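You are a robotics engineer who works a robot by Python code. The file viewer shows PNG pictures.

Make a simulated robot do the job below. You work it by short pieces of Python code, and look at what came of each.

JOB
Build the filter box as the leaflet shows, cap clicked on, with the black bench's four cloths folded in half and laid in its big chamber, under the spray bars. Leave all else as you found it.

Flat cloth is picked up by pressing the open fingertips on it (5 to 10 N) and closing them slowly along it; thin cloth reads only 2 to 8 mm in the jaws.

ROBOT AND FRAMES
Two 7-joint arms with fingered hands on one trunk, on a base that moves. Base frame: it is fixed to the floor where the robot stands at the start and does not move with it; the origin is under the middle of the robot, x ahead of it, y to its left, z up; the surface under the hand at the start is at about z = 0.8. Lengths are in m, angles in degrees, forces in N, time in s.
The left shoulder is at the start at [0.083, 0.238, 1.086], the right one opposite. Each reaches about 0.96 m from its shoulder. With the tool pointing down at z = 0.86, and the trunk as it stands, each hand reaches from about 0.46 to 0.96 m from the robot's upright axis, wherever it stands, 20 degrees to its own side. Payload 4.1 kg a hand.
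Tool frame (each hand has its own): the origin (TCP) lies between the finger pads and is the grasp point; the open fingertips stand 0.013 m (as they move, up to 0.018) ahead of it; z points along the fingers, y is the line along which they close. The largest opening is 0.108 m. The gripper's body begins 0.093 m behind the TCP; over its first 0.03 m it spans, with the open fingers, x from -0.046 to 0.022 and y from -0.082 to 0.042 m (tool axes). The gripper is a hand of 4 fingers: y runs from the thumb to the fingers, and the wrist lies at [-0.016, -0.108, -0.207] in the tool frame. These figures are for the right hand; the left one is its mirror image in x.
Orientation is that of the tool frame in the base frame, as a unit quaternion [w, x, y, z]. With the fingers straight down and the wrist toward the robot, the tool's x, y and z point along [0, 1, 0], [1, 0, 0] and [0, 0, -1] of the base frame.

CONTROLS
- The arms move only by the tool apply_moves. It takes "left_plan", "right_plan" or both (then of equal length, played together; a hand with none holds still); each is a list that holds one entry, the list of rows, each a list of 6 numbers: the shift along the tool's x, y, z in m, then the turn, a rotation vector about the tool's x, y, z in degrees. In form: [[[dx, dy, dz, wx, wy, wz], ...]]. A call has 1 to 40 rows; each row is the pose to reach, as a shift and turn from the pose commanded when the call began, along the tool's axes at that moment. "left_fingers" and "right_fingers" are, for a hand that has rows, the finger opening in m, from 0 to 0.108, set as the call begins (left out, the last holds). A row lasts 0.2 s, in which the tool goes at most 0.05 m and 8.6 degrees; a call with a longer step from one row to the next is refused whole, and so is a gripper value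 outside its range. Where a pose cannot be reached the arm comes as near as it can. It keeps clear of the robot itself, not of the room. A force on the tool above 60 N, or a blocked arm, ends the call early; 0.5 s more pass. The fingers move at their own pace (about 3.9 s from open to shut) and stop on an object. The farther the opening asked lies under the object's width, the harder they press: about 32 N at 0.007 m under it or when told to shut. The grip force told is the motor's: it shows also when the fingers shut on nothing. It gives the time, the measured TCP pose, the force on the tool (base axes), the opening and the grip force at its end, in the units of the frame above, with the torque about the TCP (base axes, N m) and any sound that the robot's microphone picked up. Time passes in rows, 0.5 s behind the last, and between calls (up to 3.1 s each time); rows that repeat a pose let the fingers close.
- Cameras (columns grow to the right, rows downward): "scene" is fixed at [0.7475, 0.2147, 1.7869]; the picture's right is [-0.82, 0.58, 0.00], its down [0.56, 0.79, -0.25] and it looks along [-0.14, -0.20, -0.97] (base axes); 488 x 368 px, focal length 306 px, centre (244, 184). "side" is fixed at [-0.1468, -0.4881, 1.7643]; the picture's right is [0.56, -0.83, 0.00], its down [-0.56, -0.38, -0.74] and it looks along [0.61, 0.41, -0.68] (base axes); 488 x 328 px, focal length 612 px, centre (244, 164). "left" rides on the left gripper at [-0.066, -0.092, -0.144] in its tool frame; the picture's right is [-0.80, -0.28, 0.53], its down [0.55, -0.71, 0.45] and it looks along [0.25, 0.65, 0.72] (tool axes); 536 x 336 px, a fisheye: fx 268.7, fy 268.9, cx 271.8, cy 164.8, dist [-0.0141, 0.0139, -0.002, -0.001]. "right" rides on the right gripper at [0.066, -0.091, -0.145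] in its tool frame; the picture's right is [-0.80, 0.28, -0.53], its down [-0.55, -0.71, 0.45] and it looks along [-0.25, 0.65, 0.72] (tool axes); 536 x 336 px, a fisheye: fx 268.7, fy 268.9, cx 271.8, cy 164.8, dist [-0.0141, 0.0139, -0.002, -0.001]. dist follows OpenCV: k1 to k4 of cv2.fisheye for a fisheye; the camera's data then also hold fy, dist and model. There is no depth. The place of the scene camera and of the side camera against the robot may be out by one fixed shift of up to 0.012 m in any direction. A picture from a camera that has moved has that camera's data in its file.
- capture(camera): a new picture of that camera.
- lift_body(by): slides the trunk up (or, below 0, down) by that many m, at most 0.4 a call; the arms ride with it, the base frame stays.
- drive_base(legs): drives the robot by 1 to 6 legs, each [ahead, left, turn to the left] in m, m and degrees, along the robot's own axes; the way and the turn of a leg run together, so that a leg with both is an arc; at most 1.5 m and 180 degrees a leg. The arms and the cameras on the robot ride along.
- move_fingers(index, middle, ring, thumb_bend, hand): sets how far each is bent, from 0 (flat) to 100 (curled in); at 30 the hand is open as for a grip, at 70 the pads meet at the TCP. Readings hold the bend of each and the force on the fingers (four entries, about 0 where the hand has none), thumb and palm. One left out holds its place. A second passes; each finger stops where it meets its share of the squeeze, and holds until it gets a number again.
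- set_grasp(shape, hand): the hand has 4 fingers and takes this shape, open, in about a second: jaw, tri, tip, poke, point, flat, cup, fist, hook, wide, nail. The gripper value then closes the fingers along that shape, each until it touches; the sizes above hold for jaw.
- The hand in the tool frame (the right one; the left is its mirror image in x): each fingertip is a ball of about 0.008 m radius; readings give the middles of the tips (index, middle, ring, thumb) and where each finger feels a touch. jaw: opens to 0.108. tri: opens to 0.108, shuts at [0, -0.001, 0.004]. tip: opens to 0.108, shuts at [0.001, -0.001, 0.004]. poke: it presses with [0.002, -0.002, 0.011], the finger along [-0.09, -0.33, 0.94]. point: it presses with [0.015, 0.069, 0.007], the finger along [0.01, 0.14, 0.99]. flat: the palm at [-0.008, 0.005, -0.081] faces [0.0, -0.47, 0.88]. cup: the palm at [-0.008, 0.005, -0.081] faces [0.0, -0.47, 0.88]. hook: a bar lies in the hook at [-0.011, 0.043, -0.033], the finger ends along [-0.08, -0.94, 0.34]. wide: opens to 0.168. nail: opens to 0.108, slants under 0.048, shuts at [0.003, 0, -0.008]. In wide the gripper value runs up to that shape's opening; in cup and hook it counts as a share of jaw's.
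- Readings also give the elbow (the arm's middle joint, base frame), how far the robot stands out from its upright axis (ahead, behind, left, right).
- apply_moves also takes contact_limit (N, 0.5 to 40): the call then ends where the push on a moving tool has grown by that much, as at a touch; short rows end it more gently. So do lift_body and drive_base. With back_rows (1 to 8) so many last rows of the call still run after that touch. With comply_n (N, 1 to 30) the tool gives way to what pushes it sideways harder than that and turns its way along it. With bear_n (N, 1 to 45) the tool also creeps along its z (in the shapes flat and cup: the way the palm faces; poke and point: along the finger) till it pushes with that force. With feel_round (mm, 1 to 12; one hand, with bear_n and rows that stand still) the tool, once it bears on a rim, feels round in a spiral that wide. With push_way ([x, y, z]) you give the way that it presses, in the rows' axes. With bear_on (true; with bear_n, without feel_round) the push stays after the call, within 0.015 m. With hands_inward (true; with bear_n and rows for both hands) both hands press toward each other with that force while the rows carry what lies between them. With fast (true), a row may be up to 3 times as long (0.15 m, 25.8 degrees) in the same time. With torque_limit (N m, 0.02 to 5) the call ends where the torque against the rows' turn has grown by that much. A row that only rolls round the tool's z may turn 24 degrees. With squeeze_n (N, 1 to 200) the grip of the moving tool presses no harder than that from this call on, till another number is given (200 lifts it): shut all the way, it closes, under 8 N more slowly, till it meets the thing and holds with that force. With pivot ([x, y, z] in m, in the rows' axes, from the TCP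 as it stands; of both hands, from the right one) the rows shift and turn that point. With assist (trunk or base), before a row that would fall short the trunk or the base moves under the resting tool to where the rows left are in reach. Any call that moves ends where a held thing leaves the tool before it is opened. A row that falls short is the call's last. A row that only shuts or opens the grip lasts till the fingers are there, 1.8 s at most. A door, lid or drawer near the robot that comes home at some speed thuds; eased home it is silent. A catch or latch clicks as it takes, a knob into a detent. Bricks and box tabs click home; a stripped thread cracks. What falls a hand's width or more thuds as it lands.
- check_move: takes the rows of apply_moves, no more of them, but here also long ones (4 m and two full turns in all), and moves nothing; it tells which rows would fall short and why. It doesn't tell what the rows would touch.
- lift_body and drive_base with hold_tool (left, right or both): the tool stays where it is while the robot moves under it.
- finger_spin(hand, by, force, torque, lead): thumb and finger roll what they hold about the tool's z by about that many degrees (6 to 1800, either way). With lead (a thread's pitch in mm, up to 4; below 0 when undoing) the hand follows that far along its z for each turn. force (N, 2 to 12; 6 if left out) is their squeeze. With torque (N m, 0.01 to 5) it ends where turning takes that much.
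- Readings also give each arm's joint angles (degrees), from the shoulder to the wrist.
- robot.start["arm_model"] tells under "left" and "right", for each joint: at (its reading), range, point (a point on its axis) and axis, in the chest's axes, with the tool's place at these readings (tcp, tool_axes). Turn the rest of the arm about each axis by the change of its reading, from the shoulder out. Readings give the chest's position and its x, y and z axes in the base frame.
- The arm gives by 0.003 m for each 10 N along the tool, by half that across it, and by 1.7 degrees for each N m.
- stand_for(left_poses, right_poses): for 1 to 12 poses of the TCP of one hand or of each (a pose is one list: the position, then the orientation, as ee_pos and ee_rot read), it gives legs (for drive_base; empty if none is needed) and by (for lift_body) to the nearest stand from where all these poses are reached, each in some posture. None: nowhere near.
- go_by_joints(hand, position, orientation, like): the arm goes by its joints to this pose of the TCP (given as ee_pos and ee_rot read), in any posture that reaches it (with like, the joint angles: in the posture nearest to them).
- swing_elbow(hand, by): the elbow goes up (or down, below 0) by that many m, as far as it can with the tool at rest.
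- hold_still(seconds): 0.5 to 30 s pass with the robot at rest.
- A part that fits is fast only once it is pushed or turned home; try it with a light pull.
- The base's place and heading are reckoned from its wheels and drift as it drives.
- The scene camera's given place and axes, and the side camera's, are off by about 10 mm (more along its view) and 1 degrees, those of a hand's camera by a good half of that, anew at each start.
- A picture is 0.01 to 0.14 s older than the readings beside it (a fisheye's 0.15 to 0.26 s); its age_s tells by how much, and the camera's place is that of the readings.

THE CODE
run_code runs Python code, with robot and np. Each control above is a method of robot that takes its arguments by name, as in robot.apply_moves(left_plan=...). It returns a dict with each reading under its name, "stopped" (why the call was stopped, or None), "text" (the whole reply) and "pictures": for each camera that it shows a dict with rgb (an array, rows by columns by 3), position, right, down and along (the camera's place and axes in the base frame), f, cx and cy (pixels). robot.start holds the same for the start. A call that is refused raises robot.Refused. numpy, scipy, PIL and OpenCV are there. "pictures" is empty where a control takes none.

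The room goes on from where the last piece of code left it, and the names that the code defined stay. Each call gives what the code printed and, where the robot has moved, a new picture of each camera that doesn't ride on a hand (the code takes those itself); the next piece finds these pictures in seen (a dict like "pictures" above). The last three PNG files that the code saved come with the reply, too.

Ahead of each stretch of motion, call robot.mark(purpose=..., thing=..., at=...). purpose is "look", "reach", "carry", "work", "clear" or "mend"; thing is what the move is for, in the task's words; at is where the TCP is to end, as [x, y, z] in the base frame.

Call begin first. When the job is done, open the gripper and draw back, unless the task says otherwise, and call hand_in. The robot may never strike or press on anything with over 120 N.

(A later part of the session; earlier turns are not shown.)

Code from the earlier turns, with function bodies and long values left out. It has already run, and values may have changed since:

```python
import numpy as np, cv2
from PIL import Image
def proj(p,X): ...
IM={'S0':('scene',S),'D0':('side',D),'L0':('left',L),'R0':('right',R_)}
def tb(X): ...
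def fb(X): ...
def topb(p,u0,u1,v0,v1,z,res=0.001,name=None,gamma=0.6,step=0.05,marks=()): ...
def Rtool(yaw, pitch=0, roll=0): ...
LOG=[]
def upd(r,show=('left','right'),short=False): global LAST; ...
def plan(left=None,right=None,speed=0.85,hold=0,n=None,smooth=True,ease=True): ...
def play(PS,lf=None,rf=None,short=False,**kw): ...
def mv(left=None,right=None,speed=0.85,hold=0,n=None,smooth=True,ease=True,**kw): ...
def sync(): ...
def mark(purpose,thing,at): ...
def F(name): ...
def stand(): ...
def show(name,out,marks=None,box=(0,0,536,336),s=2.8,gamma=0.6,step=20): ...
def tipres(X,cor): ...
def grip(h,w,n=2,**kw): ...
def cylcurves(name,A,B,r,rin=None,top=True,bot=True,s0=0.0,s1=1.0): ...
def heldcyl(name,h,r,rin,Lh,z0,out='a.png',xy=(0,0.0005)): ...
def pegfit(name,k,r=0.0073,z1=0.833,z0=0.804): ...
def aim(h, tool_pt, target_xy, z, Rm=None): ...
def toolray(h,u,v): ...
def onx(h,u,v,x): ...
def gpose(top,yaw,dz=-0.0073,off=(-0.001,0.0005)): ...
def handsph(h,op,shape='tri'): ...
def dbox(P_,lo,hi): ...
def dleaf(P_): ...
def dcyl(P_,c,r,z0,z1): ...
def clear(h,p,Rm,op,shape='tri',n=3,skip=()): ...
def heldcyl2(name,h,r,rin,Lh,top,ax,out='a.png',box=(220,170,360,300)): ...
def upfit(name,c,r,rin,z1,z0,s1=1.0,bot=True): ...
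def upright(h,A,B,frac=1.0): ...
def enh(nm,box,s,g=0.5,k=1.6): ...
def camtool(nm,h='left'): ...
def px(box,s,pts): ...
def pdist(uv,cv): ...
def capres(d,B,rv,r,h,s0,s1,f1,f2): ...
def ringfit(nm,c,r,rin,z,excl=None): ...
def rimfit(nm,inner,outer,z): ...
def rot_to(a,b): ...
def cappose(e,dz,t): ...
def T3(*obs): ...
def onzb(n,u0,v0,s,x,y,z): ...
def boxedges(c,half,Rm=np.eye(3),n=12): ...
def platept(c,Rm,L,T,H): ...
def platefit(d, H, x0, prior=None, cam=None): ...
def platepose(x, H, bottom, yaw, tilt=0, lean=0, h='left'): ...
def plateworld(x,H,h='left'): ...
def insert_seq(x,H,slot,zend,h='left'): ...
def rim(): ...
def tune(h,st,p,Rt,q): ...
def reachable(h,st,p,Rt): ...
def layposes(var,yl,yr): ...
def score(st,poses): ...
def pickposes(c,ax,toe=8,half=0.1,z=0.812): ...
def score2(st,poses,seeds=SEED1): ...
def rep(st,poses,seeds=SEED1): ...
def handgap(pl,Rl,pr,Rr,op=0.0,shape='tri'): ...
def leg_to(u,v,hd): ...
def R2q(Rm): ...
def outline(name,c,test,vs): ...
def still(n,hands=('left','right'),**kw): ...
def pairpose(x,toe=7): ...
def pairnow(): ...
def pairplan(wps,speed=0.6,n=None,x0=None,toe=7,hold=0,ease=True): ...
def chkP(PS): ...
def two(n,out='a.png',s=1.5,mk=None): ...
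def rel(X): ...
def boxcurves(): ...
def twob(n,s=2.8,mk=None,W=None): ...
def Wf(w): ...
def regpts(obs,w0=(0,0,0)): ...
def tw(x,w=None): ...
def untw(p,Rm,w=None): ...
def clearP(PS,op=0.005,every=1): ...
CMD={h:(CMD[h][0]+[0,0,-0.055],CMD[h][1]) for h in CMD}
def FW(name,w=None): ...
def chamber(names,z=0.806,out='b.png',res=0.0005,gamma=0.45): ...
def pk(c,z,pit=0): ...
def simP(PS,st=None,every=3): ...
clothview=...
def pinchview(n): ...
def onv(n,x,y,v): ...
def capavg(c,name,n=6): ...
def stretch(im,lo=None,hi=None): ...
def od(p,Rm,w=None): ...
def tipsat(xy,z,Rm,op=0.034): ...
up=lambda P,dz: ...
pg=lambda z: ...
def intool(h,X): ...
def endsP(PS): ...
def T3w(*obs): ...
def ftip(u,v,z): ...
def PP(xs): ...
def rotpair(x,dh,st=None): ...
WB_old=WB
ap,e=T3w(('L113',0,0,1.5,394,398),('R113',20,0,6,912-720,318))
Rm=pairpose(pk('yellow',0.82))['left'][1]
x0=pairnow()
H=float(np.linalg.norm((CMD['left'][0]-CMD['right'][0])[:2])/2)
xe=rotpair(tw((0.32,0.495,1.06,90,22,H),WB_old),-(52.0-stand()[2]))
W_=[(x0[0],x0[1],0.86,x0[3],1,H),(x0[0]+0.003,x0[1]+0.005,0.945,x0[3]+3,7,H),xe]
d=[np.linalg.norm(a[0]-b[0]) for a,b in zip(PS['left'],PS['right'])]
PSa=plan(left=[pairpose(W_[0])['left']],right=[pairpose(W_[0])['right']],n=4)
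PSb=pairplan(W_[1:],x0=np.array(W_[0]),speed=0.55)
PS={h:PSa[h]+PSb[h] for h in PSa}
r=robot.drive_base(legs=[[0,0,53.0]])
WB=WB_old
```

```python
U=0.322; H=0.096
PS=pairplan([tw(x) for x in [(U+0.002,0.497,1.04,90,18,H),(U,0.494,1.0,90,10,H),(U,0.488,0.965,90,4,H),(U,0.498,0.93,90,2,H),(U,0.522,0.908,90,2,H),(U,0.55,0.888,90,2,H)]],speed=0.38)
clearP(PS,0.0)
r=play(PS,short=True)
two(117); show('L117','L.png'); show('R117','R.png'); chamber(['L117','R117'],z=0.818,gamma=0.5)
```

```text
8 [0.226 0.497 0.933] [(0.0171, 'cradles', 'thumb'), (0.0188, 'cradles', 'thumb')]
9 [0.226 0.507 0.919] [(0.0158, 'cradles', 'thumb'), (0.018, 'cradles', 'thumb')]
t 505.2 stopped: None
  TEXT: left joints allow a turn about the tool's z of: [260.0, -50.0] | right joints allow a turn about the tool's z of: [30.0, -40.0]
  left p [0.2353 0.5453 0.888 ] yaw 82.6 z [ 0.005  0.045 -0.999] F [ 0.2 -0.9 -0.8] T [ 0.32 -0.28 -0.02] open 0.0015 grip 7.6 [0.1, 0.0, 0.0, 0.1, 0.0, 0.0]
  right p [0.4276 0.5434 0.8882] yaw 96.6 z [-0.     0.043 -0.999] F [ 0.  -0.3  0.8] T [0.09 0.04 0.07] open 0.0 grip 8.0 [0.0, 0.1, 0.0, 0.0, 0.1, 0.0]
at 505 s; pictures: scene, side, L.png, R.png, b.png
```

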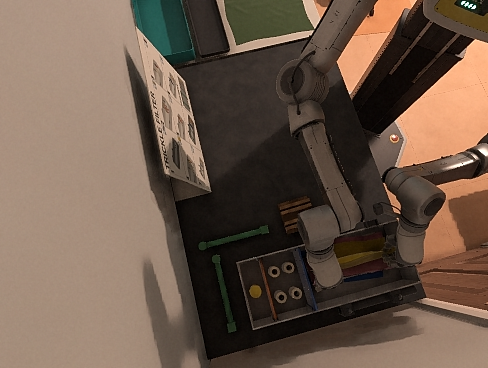

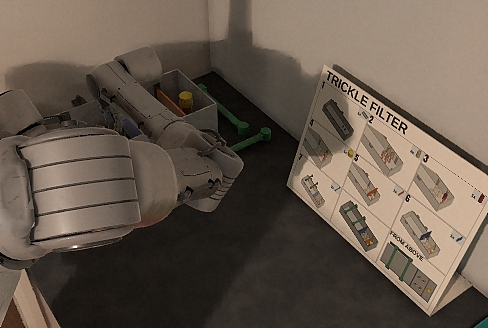

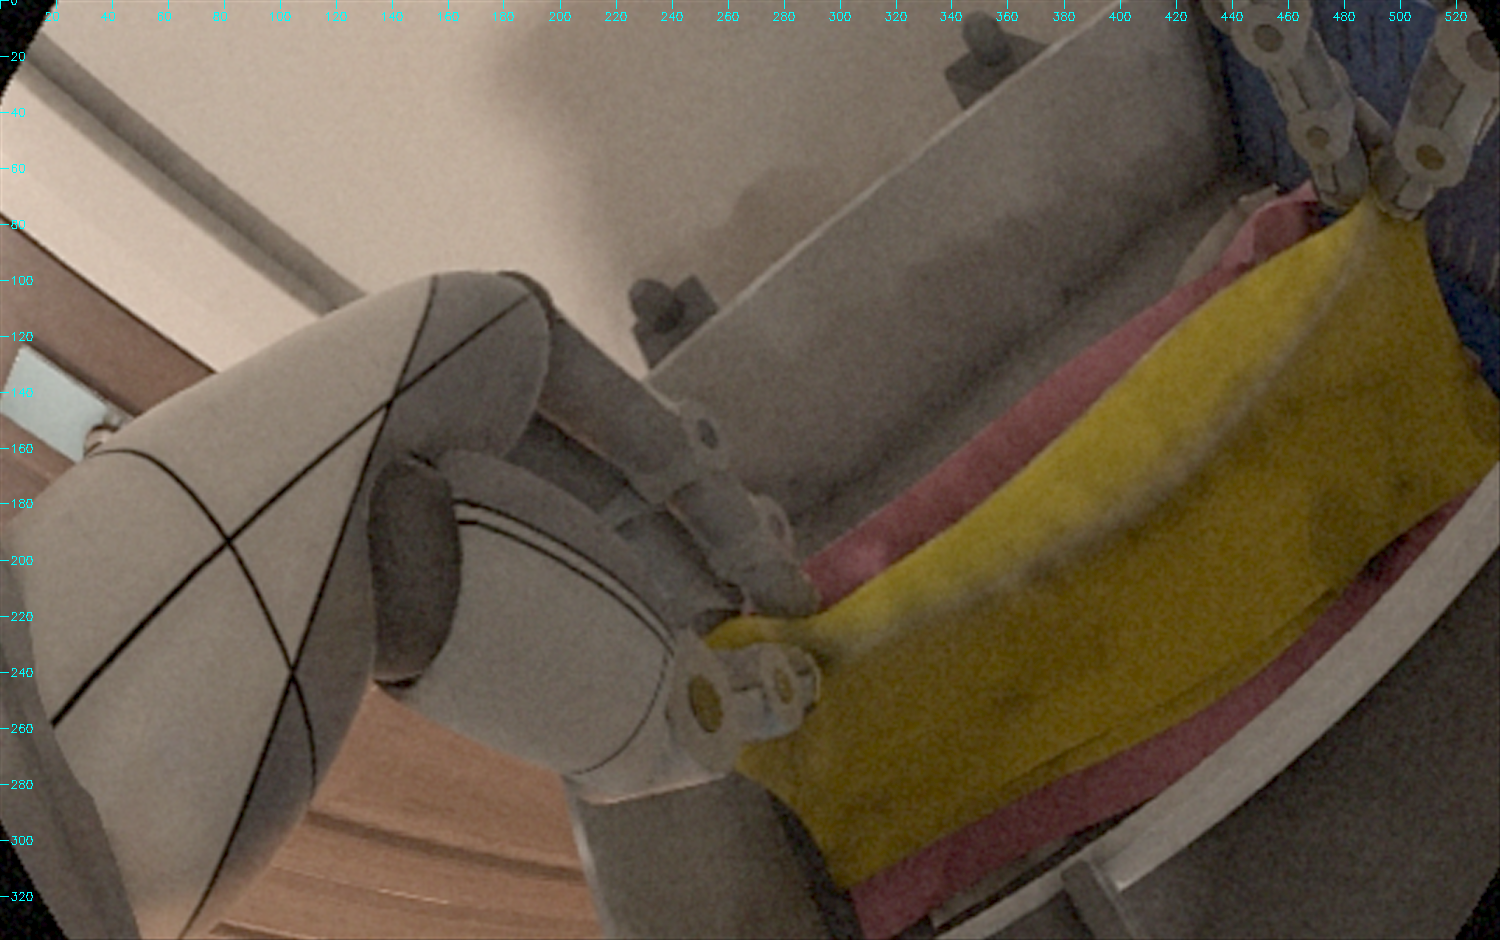

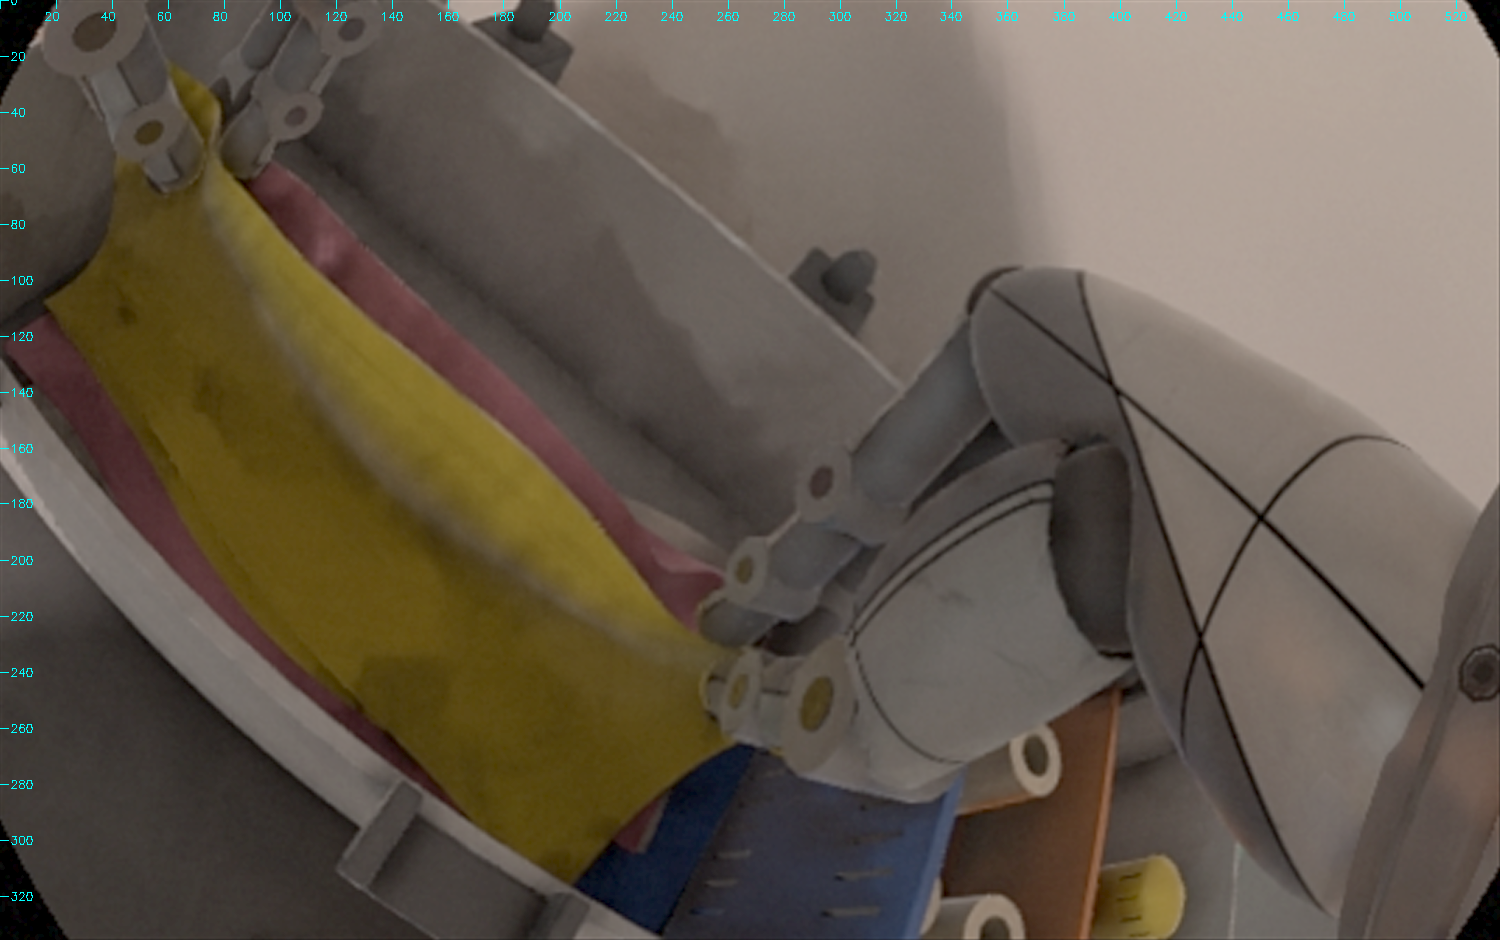

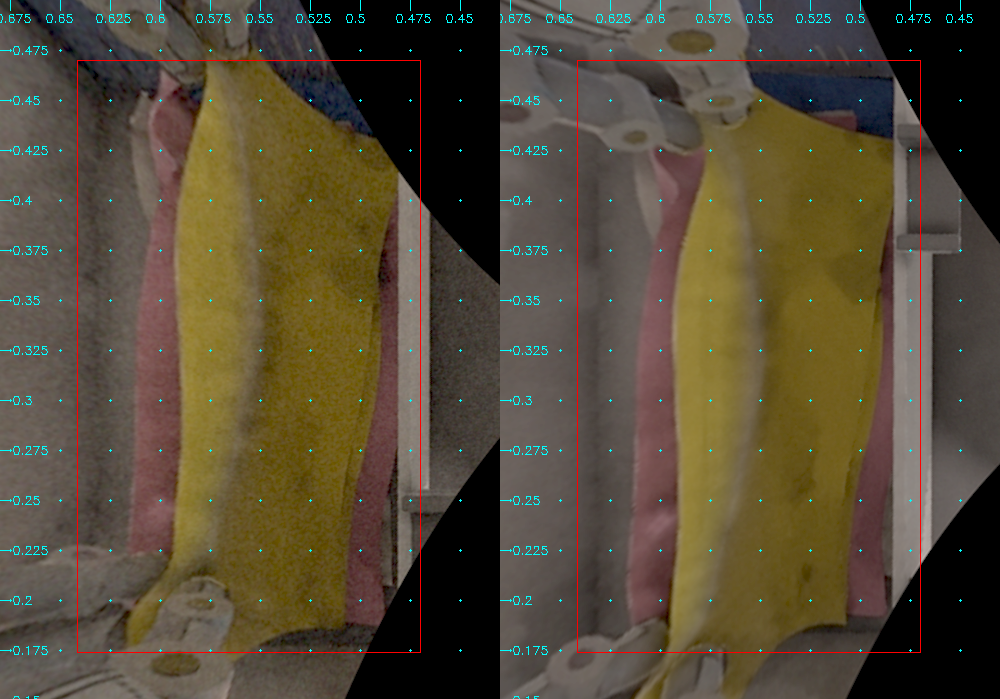

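```python
PS=pairplan([tw(x) for x in [(U,0.573,0.868,90,2.5,H),(U,0.585,0.85,90,3,H)]],n=6)
r=play(PS,short=True)
mark('clear','yellow cloth',(0.322,0.555,0.96))
PS=pairplan([tw(x) for x in [(U,0.581,0.885,90,3,H),(U,0.555,0.965,90,4,0.0965)]],speed=0.45)
for h in PS: PS[h]=[CMD[h]]*3+PS[h]
r=play(PS,lf=0.026,rf=0.026)
capavg('left','L118',4); capavg('right','R118',4); show('L118','L.png'); show('R118','R.png'); chamber(['L118','R118'],z=0.82,gamma=0.5)
```

```text
t 507.7 stopped: None
  TEXT: left joints allow a turn about the tool's z of: [180.0, -60.0] | right joints allow a turn about the tool's z of: [30.0, -20.0]
  left p [0.2357 0.5803 0.8501] yaw 82.6 z [ 0.003  0.061 -0.998] F [ 1.   1.5 -0.3] T [-0.11 -0.06  0.1 ] open 0.0015 grip 6.6 [0.0, 0.0, 0.0, 0.0, 0.0, 0.0]
  right p [0.4285 0.5783 0.8503] yaw 96.6 z [ 0.001  0.056 -0.998] F [-1.1  0.4  1. ] T [-0.03 -0.08 -0.01] open 0.0 grip 8.2 [0.0, 0.0, 0.1, 0.1, 0.1, 0.1]
t 511.2 stopped: None
  TEXT: left joints allow a turn about the tool's z of: [270.0, -40.0] | right joints allow a turn about the tool's z of: [30.0, -60.0]
  left p [0.2349 0.5507 0.9647] yaw 82.6 z [ 0.005  0.081 -0.997] F [ 1.   0.9 -1.2] T [-0.07  0.05  0.03] open 0.0258 grip 0.0 [0.0, 0.0, 0.1, 0.1, 0.0, 0.1]
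    q [33.2, 11.0, -44.9, 97.1, -10.6, -104.9, 77.9] elbow [-0.112  0.408  1.04 ] tips [[-0.0094, 0.0209, 0.0041], [0.009, 0.02, 0.0043], [0.0257, -0.0079, -0.0592], [0.0007, -0.0218, 0.0026]] chest z 1.3458
  right p [0.4287 0.548  0.9648] yaw 96.3 z [ 0.004  0.079 -0.997] F [ 1.1  1.  -0.5] T [-0.03  0.28  0.17] open 0.0258 grip 0.1 [0.0, 0.0, 0.0, 0.0, 0.1, 0.0]
    q [47.2, 24.3, -41.4, 80.1, 48.0, -58.1, 0.2] elbow [0.403 0.086 1.129] tips [[0.0086, 0.021, 0.0048], [-0.0101, 0.0196, 0.0046], [-0.0266, -0.0077, -0.0603], [-0.0004, -0.0212, 0.0029]] chest z 1.3458
at 511 s; pictures: scene, side, L.png, R.png, b.png
```

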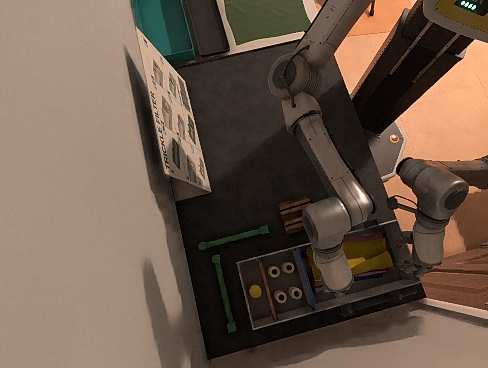

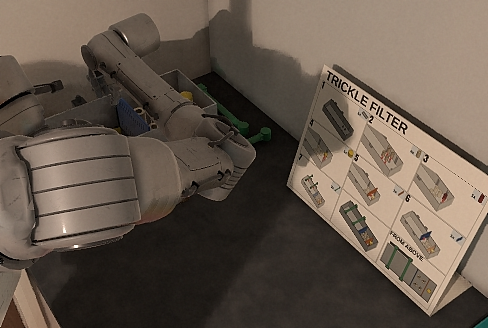

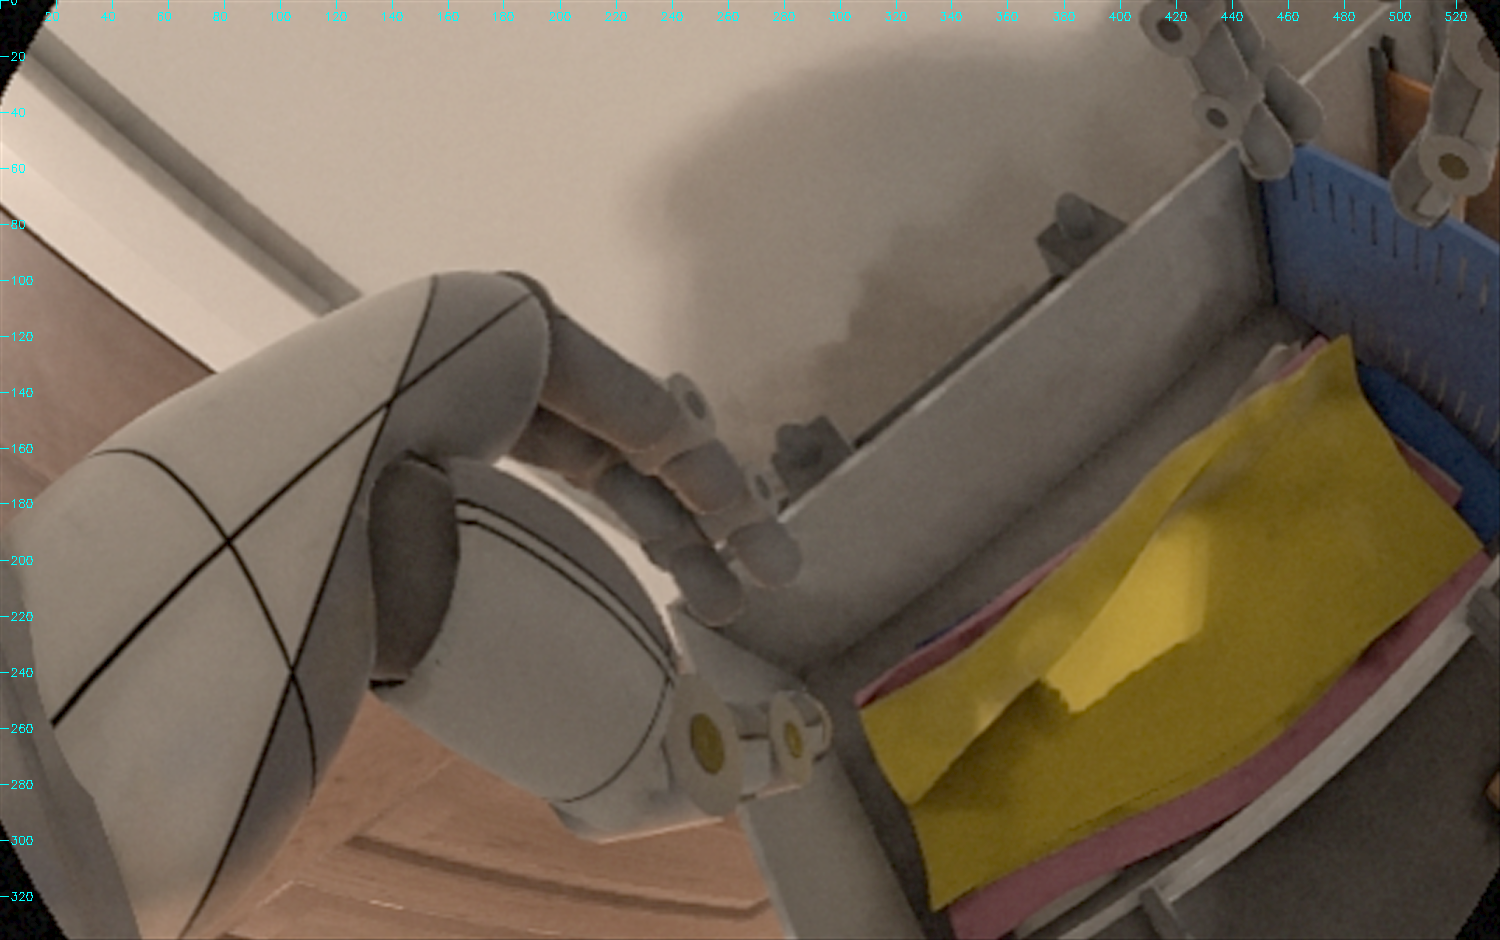

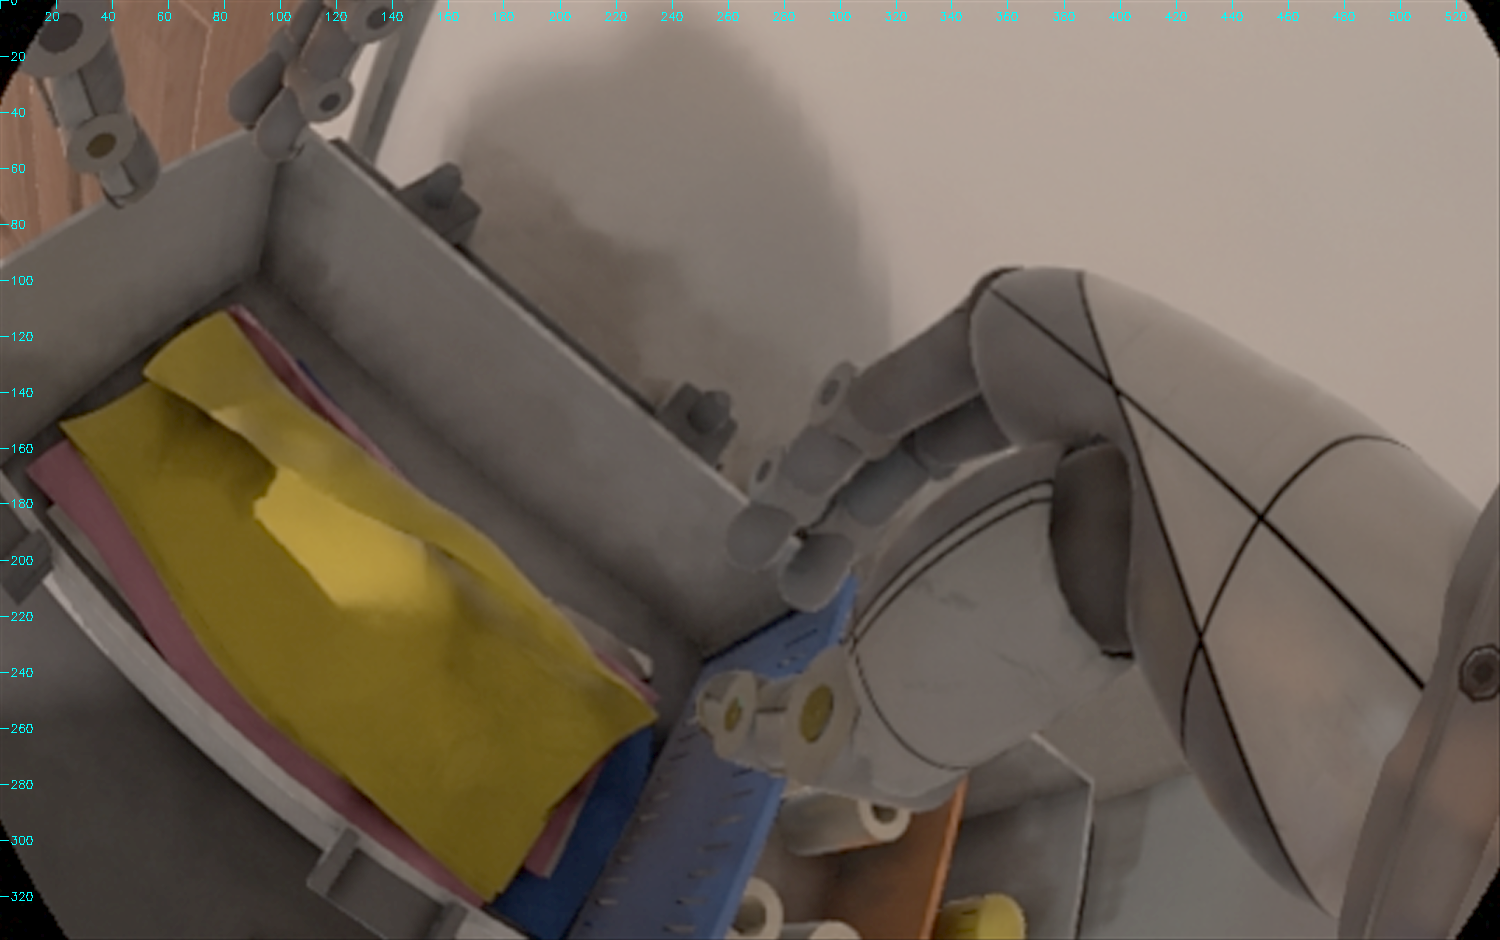

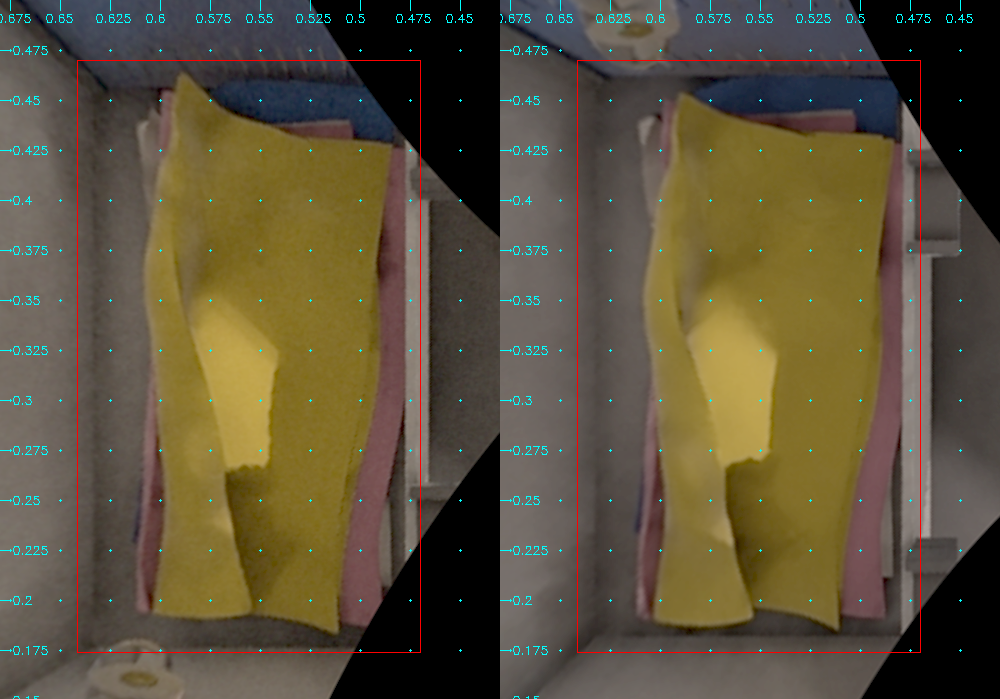

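```python
for k,(a,b) in {'lip':((912,804),(145,375)),'hinge':((860,708),(222,312)),'corner':((933,911),(62,425)),'far':((1343,335),(657,716)),'sun':((1075,713),(255,510)),'lipmid':((1045,678),(275,470))}.items():
    print(k,T3w(('L118',0,0,2.8,*a),('R118',0,0,2.8,*b)))
a=show('L118',None,box=(290,200,420,336),s=6.5,gamma=0.55); b=show('R118',None,box=(10,95,140,231),s=6.5,gamma=0.55)
Image.fromarray(np.hstack([stretch(a),stretch(b)])).save('a.png')
for pit in (10,20,28):
  for p in [(0.228,0.538,0.834),(0.228,0.565,0.838),(0.228,0.59,0.848),(0.228,0.607,0.856)]:
    print(pit,p,clear('left',p,Rtool(86,pit),0.0,n=2,skip=('bench',)))
```

```text
lip (array([0.1982, 0.5511, 0.828 ]), 0.2)
hinge (array([0.1998, 0.5948, 0.8354]), 0.9)
corner (array([0.1799, 0.5139, 0.8089]), 0.3)
far (array([0.4453, 0.5773, 0.8454]), 0.6)
sun (array([0.2675, 0.5526, 0.8043]), 0.6)
lipmid (array([0.2663, 0.566 , 0.8204]), 0.2)
10 (0.228, 0.538, 0.834) [(-0.0094, 'cradles', 'thumb'), (-0.0044, 'boxR', 'thumb')]
10 (0.228, 0.565, 0.838) [(0.0149, 'boxN', 'ring'), (0.0155, 'cradles', 'thumb')]
10 (0.228, 0.59, 0.848) [(0.0009, 'boxL', 'middle'), (0.0049, 'manif', 'middle')]
10 (0.228, 0.607, 0.856) [(-0.0121, 'manif', 'middle'), (-0.0088, 'boxL', 'middle')]
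20 (0.228, 0.538, 0.834) [(-0.0202, 'boxR', 'thumb'), (-0.0183, 'cradles', 'thumb')]
20 (0.228, 0.565, 0.838) [(-0.0033, 'cradles', 'thumb'), (0.0028, 'boxR', 'thumb')]
20 (0.228, 0.59, 0.848) [(0.0094, 'boxL', 'middle'), (0.0134, 'manif', 'middle')]
20 (0.228, 0.607, 0.856) [(-0.0036, 'manif', 'middle'), (-0.0024, 'boxL', 'middle')]
28 (0.228, 0.538, 0.834) [(-0.0208, 'boxR', 'thumb'), (-0.0178, 'cradles', 'thumb')]
28 (0.228, 0.565, 0.838) [(-0.0137, 'cradles', 'thumb'), (-0.013, 'boxR', 'thumb')]
28 (0.228, 0.59, 0.848) [(-0.002, 'cradles', 'cam'), (0.0115, 'boxR', 'wrist')]
28 (0.228, 0.607, 0.856) [(0.0035, 'cradles', 'cam'), (0.0037, 'boxL', 'middle')]
at 511 s; pictures: a.png
```

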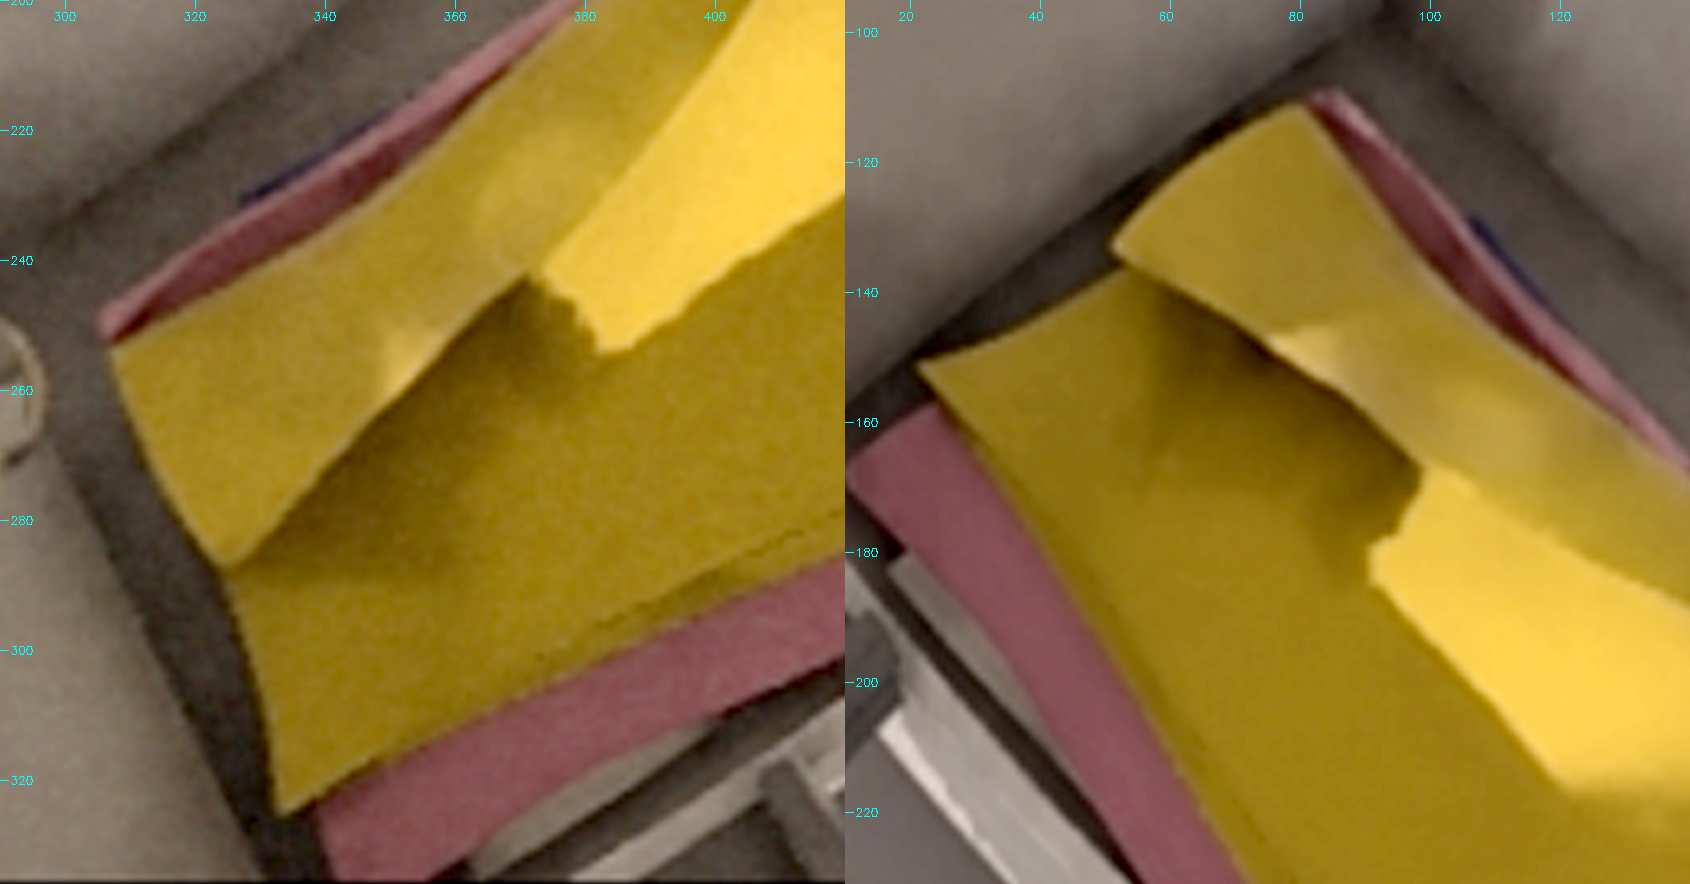

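```python
import re
seenst=[]
for t in LOG:
    m=re.search(r'robot x, y, heading[^\[]*\[([^\]]*)\]',t); c=re.search(r'chest position[^\[]*\[([^\]]*)\]',t)
    if m:
        x,y,hd=[float(a) for a in m.group(1).split(',')]; b=tb([x,y,0]); cz=float(c.group(1).split(',')[2]) if c else 0
        s=(round(float(b[0]),2),round(float(b[1]),2),round(hd+20.7),round(cz-1.0815,2))
        if not seenst or seenst[-1]!=s: seenst.append(s)
print(seenst)
for h in ('left','right'): print(h,[j['range'] for j in robot.start['arm_model'][h]['joints']] if 'joints' in robot.start['arm_model'][h] else robot.start['arm_model'][h])
print(list(IM.keys()))
```

```text
[(0.0, 0.0, 21, 0.0), (0.0, 0.0, 21, 0.3), (0.0, 0.0, 21, 0.18), (0.0, 0.0, 21, 0.32), (-0.1, -0.0, 21, 0.32), (-0.1, 0.0, 51, 0.32), (-0.1, 0.0, 51, 0.26), (-0.1, 0.0, 51, 0.27), (-0.1, 0.0, 51, 0.26), (-0.1, 0.0, 51, 0.27), (-0.1, 0.0, 51, 0.26), (-0.1, 0.0, -12, 0.26), (-0.1, 0.0, 53, 0.26), (-0.1, 0.0, -1, 0.26), (-0.1, 0.0, 0, 0.26), (-0.1, 0.0, 51, 0.26)]
left {'at': [35.57, 60.4, 2.99, 140.56, 67.36, -114.84, 53.77], 'range': [[-66.0, 170.0], [-23.0, 147.0], [-147.0, 147.0], [2.0, 144.0], [-164.0, 164.0], [-115.0, 115.0], [-172.0, 172.0]], 'point': [[0.0659, 0.1653, 0.0006], [0.0786, 0.2376, 0.0046], [0.1274, 0.3329, -0.037], [0.2663, 0.5507, -0.1152], [0.3123, 0.4865, -0.0384], [0.3929, 0.3606, 0.1414], [0.4262, 0.3607, 0.0976]], 'axis': [[0.0011, -0.9552, -0.2959], [0.8113, -0.1721, 0.5587], [-0.4253, -0.8295, 0.3621], [0.4429, -0.5396, -0.716], [-0.1729, 0.7322, -0.6588], [-0.6414, -0.5913, -0.4888], [-0.6056, -0.0008, 0.7958]], 'slides': [False, False, False, False, False, False, False], 'tcp': [0.5021, 0.3446, -0.0651], 'tool_axes': [[-0.0008, 1.0, 0.0004], [1.0, 0.0008, 0.0047], [0.0047, 0.0004, -1.0]]}
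right {'at': [76.68, 65.91, -52.46, 107.59, -112.13, 84.03, -122.98], 'range': [[-66.0, 170.0], [-23.0, 147.0], [-147.0, 147.0], [2.0, 144.0], [-164.0, 164.0], [-115.0, 115.0], [-172.0, 172.0]], 'point': [[0.0659, -0.1661, 0.0005], [0.087, -0.2347, 0.0165], [0.1607, -0.3223, 0.0256], [0.3554, -0.5068, 0.0558], [0.4335, -0.4354, 0.0869], [0.5003, -0.2125, 0.109], [0.5337, -0.2125, 0.0653]], 'axis': [[-0.0011, -0.9554, 0.2952], [-0.2268, -0.2872, -0.9306], [0.6417, -0.7629, 0.0791], [-0.2666, -0.1252, 0.9557], [0.4916, 0.8352, 0.2465], [-0.6676, 0.5432, -0.5092], [0.6073, 0.0017, -0.7945]], 'slides': [False, False, False, False, False, False, False], 'tcp': [0.6099, -0.196, -0.0972], 'tool_axes': [[-0.0021, 1.0, 0.0006], [1.0, 0.002, 0.0069], [0.0069, 0.0006, -1.0]]}
['S0', 'D0', 'L0', 'R0', 'R1', 'L1', 'L2', 'S2', 'L3', 'L4', 'L5', 'L6', 'L7', 'L8', 'L9', 'L10', 'L11', 'L12', 'L13', 'L14', 'L15', 'L16', 'L17', 'L18', 'L19', 'L20', 'L21', 'L22', 'L23', 'D23', 'L24', 'D24', 'L25', 'D25', 'S25', 'L26', 'D26', 'S26', 'L27', 'D27', 'L28', 'D28', 'L29', 'L30', 'D30', 'S30', 'L31', 'L32', 'D32', 'L33', 'D33', 'L34', 'D34', 'S34', 'L35', 'D35', 'L36', 'D36', 'S36', 'L37', 'L38', 'L39', 'D39', 'L40', 'D40', 'S40', 'L41', 'D41', 'L42', 'D42', 'S42', 'R43', 'L43', 'S43', 'K0scene', 'K0side', 'K0left', 'L44', 'R44', 'S44', 'D44', 'L45', 'R45', 'L46', 'R46', 'S46', 'L47', 'R47', 'S47', 'D47', 'L48', 'R48', 'L49', 'R49', 'L50', 'R50', 'L51', 'R51', 'S51', 'D51', 'L52', 'R52', 'L53', 'R53', 'L54', 'R54', 'S54', 'L55', 'R55', 'S55', 'L56', 'R56', 'S56', 'L57', 'R57', 'S57', 'L58', 'R58', 'S58', 'L59', 'R59', 'S59', 'L60', 'R60', 'L61', 'R61', 'S61', 'L62', 'R62', 'S62', 'L63', 'R63', 'S63', 'L64', 'R64', 'L65', 'R65', 'L66', 'R66', 'L67', 'R67', 'L68', 'R68', 'L69', 'R69', 'L70', 'R70',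 'L71', 'R71', 'S71', 'D71', 'L72', 'R72', 'L73', 'R73', 'S73', 'R74', 'L74', 'R75', 'L75', 'R76', 'L76', 'L77', 'R77', 'S77', 'L78', 'R78', 'L79', 'R79', 'L80', 'R80', 'S80', 'L81', 'R81', 'S81', 'L82', 'R82', 'L83', 'R83', 'L84', 'R84', 'L85', 'R85', 'L86', 'R86', 'L87', 'R87', 'L88', 'R88', 'L89', 'R89', 'S89', 'L90', 'R90', 'S90', 'R91', 'L91', 'L92', 'R92', 'S92', 'L93', 'R93', 'S93', 'L94', 'R94', 'L95', 'R95', 'L96', 'R96', 'S96', 'L97', 'R97', 'S97', 'L98', 'R98', 'L99', 'R99', 'L100', 'R100', 'L101', 'R101', 'L102', 'R102', 'L103', 'R103', 'L104', 'R104', 'L105', 'R105', 'L106', 'R106', 'L107', 'R107', 'L108', 'R108', 'L109', 'R109', 'L110', 'R110', 'L111', 'R111', 'L112', 'R112', 'L113', 'R113', 'L114', 'R114', 'L115', 'R115', 'L116', 'R116', 'L117', 'R117', 'L118', 'R118']
at 511 s; pictures: none, as the robot has not moved
```

```python
capavg('scene','S119',8); capavg('side','D119',8)
topb(F('S119'),0.48,0.80,0.33,0.70,0.815,0.0004,'a.png',gamma=0.55,step=0.025)
a=show('L118',None,box=(350,50,420,120),s=9,gamma=0.6,step=10); b=show('L118',None,box=(260,130,330,200),s=9,gamma=0.6,step=10)
c=show('R118',None,box=(125,40,195,110),s=9,gamma=0.6,step=10); d=show('R118',None,box=(215,115,285,185),s=9,gamma=0.6,step=10)
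Image.fromarray(np.vstack([np.hstack([stretch(b),stretch(a)]),np.hstack([stretch(c),stretch(d)])])).save('b.png')
```

```text
at 511 s; pictures: a.png, b.png
```

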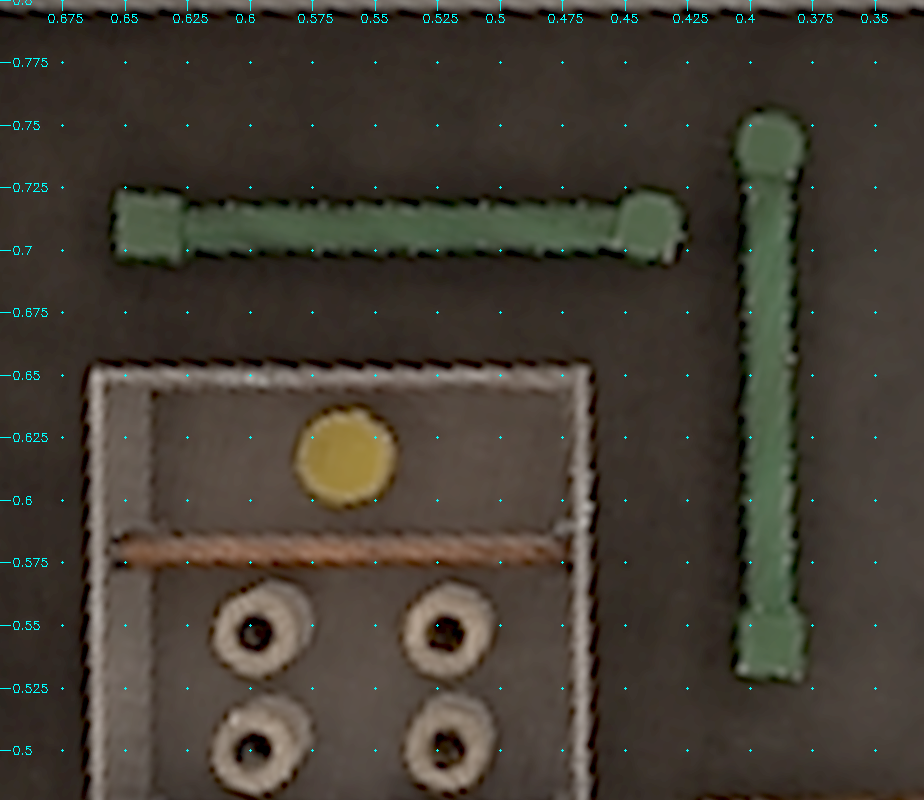

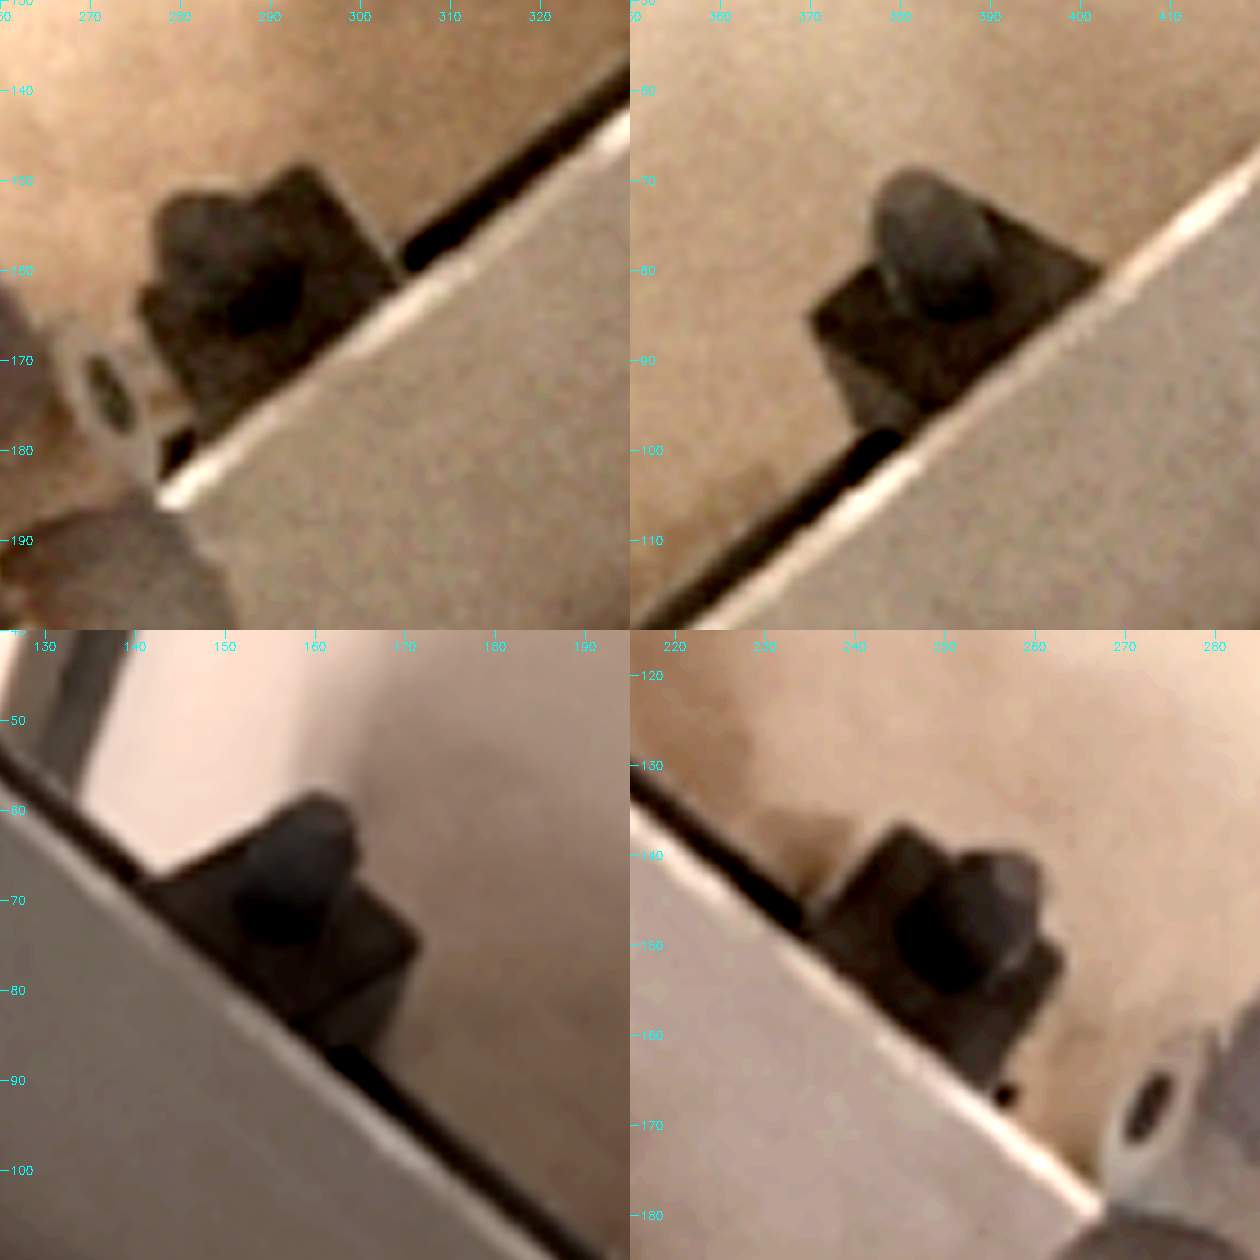

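```python
def views(X,maxd=0.45,names=None):
    out=[]
    for n,(c,p) in IM.items():
        if c in ('scene','side') or n.startswith('K0'): continue
        if names and n not in names: continue
        try: P=F(n)
        except Exception: continue
        d=fb(X)-np.array(P['position']); z=d@np.array(P['along'])
        if z<=0.02: continue
        u,v=proj(P,fb(X))
        if 15<u<521 and 15<v<321:
            hid=(c=='left' and u<290 and v>100 and v>100+(0 if u<200 else (u-200)*0.9) and not (u>130 and v>310)) or (c=='right' and u>250 and v>100 and v>100+(0 if u>340 else (340-u)*0.9))
            if not hid and np.linalg.norm(d)<maxd: out.append((round(float(np.linalg.norm(d)),3),n,int(u),int(v)))
    return sorted(out)
for k,X in {'b1sq':(0.544,0.396,0.815),'b1rd':(0.74,0.393,0.815),'b2rd':(0.709,0.441,0.815),'b2sq':(0.709,0.636,0.815),'crF':(0.388,0.456,0.91),'crN':(0.248,0.456,0.91),'nF':(0.388,0.657,0.91),'nN':(0.248,0.657,0.91)}.items():
    print(k,views(np.array(X),0.5)[:14])
```

```text
b1sq [(0.204, 'L6', 444, 159), (0.234, 'L35', 500, 183), (0.235, 'L9', 508, 111), (0.255, 'L5', 440, 190), (0.257, 'L46', 149, 311), (0.258, 'L15', 402, 159), (0.259, 'L45', 147, 312), (0.261, 'L12', 470, 86), (0.273, 'L47', 170, 314), (0.276, 'L8', 498, 142), (0.286, 'L14', 400, 182), (0.29, 'L11', 468, 112), (0.296, 'L36', 473, 196), (0.3, 'L41', 409, 113)]
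b1rd [(0.225, 'L16', 408, 312), (0.332, 'L6', 331, 43), (0.338, 'L35', 378, 66), (0.351, 'L9', 377, 16), (0.365, 'L5', 346, 75), (0.381, 'L8', 387, 44), (0.384, 'L36', 373, 90), (0.394, 'L15', 322, 66), (0.402, 'L34', 396, 113), (0.412, 'L11', 369, 32), (0.412, 'L14', 326, 86), (0.442, 'L41', 323, 54), (0.492, 'L42', 328, 72), (0.492, 'L43', 328, 72)]
b2rd [(0.237, 'L16', 339, 314), (0.257, 'L29', 470, 317), (0.301, 'L6', 309, 77), (0.304, 'L35', 360, 101), (0.312, 'L9', 361, 45), (0.338, 'L5', 327, 109), (0.345, 'L8', 373, 73), (0.353, 'L12', 345, 36), (0.355, 'L36', 359, 123), (0.359, 'L15', 299, 89), (0.374, 'L34', 382, 145), (0.375, 'L11', 354, 58), (0.379, 'L14', 305, 110), (0.407, 'L41', 309, 79)]
b2sq [(0.245, 'L18', 365, 122), (0.262, 'L28', 366, 133), (0.264, 'L24', 369, 132), (0.266, 'L25', 370, 130), (0.267, 'L22', 370, 133), (0.267, 'L23', 371, 133), (0.267, 'L27', 368, 135), (0.28, 'L17', 374, 144), (0.281, 'L21', 375, 143), (0.283, 'L26', 377, 143), (0.291, 'L19', 379, 150), (0.302, 'L29', 377, 151)]
crF [(0.095, 'R90', 161, 312), (0.095, 'R91', 161, 312), (0.119, 'R117', 155, 297), (0.137, 'L38', 364, 279), (0.137, 'L41', 497, 224), (0.142, 'R93', 173, 267), (0.142, 'R94', 173, 267), (0.169, 'L37', 377, 284), (0.171, 'L82', 462, 178), (0.174, 'L39', 382, 286), (0.187, 'R106', 133, 307), (0.187, 'R89', 177, 243), (0.191, 'R118', 130, 308), (0.192, 'R96', 133, 304)]
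crN [(0.138, 'L93', 339, 309), (0.138, 'L94', 339, 309), (0.187, 'L89', 338, 278), (0.21, 'L55', 368, 309), (0.224, 'R89', 40, 117), (0.234, 'L53', 307, 211), (0.243, 'R55', 26, 160), (0.266, 'L52', 404, 307), (0.267, 'R53', 106, 89), (0.269, 'L104', 383, 312), (0.272, 'L116', 380, 317), (0.288, 'R52', 41, 211), (0.294, 'R104', 36, 193), (0.304, 'R116', 28, 190)]
nF [(0.185, 'R54', 352, 39), (0.19, 'R72', 338, 54), (0.201, 'R87', 351, 56), (0.212, 'R95', 317, 67), (0.216, 'R88', 329, 75), (0.225, 'R92', 329, 81), (0.228, 'R90', 322, 74), (0.228, 'R91', 322, 74), (0.235, 'R105', 299, 89), (0.246, 'R117', 296, 87), (0.257, 'L117', 342, 16), (0.271, 'R93', 296, 88), (0.271, 'R94', 296, 88), (0.275, 'L85', 355, 68)]
nN [(0.168, 'L74', 94, 55), (0.176, 'L76', 85, 52), (0.18, 'L54', 162, 72), (0.182, 'L75', 86, 50), (0.186, 'L72', 178, 85), (0.193, 'L92', 166, 86), (0.198, 'L78', 163, 76), (0.198, 'L79', 165, 78), (0.204, 'L87', 182, 63), (0.205, 'L80', 187, 96), (0.206, 'L95', 197, 95), (0.218, 'L88', 206, 81), (0.227, 'L90', 209, 87), (0.227, 'L91', 209, 87)]
at 511 s; pictures: none, as the robot has not moved
```

```python
def tile(lst,half=40,s=5.5,out='a.png',cols=4,gamma=0.6,draws=None):
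    ims=[]
    for n,u,v in lst:
        u=int(np.clip(u,half,536-half)); v=int(np.clip(v,half,336-half))
        im=stretch(show(n,None,box=(u-half,v-half,u+half,v+half),s=s,gamma=gamma,step=10)).copy()
        cv2.putText(im,n,(im.shape[1]-70,im.shape[0]-10),0,0.6,(255,255,255),2); ims.append(im)
    while len(ims)%cols: ims.append(np.zeros_like(ims[0]))
    Image.fromarray(np.vstack([np.hstack(ims[i:i+cols]) for i in range(0,len(ims),cols)])).save(out)
tile([('L6',444,159),('L35',490,183),('L15',402,159),('L16',408,300),('L16',339,300),('L6',320,60),('L18',365,122),('L28',366,133)],out='a.png')
tile([('L38',364,279),('L41',490,224),('R93',173,267),('L82',462,178),('L94',355,300),('L89',350,278),('R89',177,250),('L53',307,211)],half=45,s=4.9,out='b.png')
```

```text
at 511 s; pictures: a.png, b.png
```

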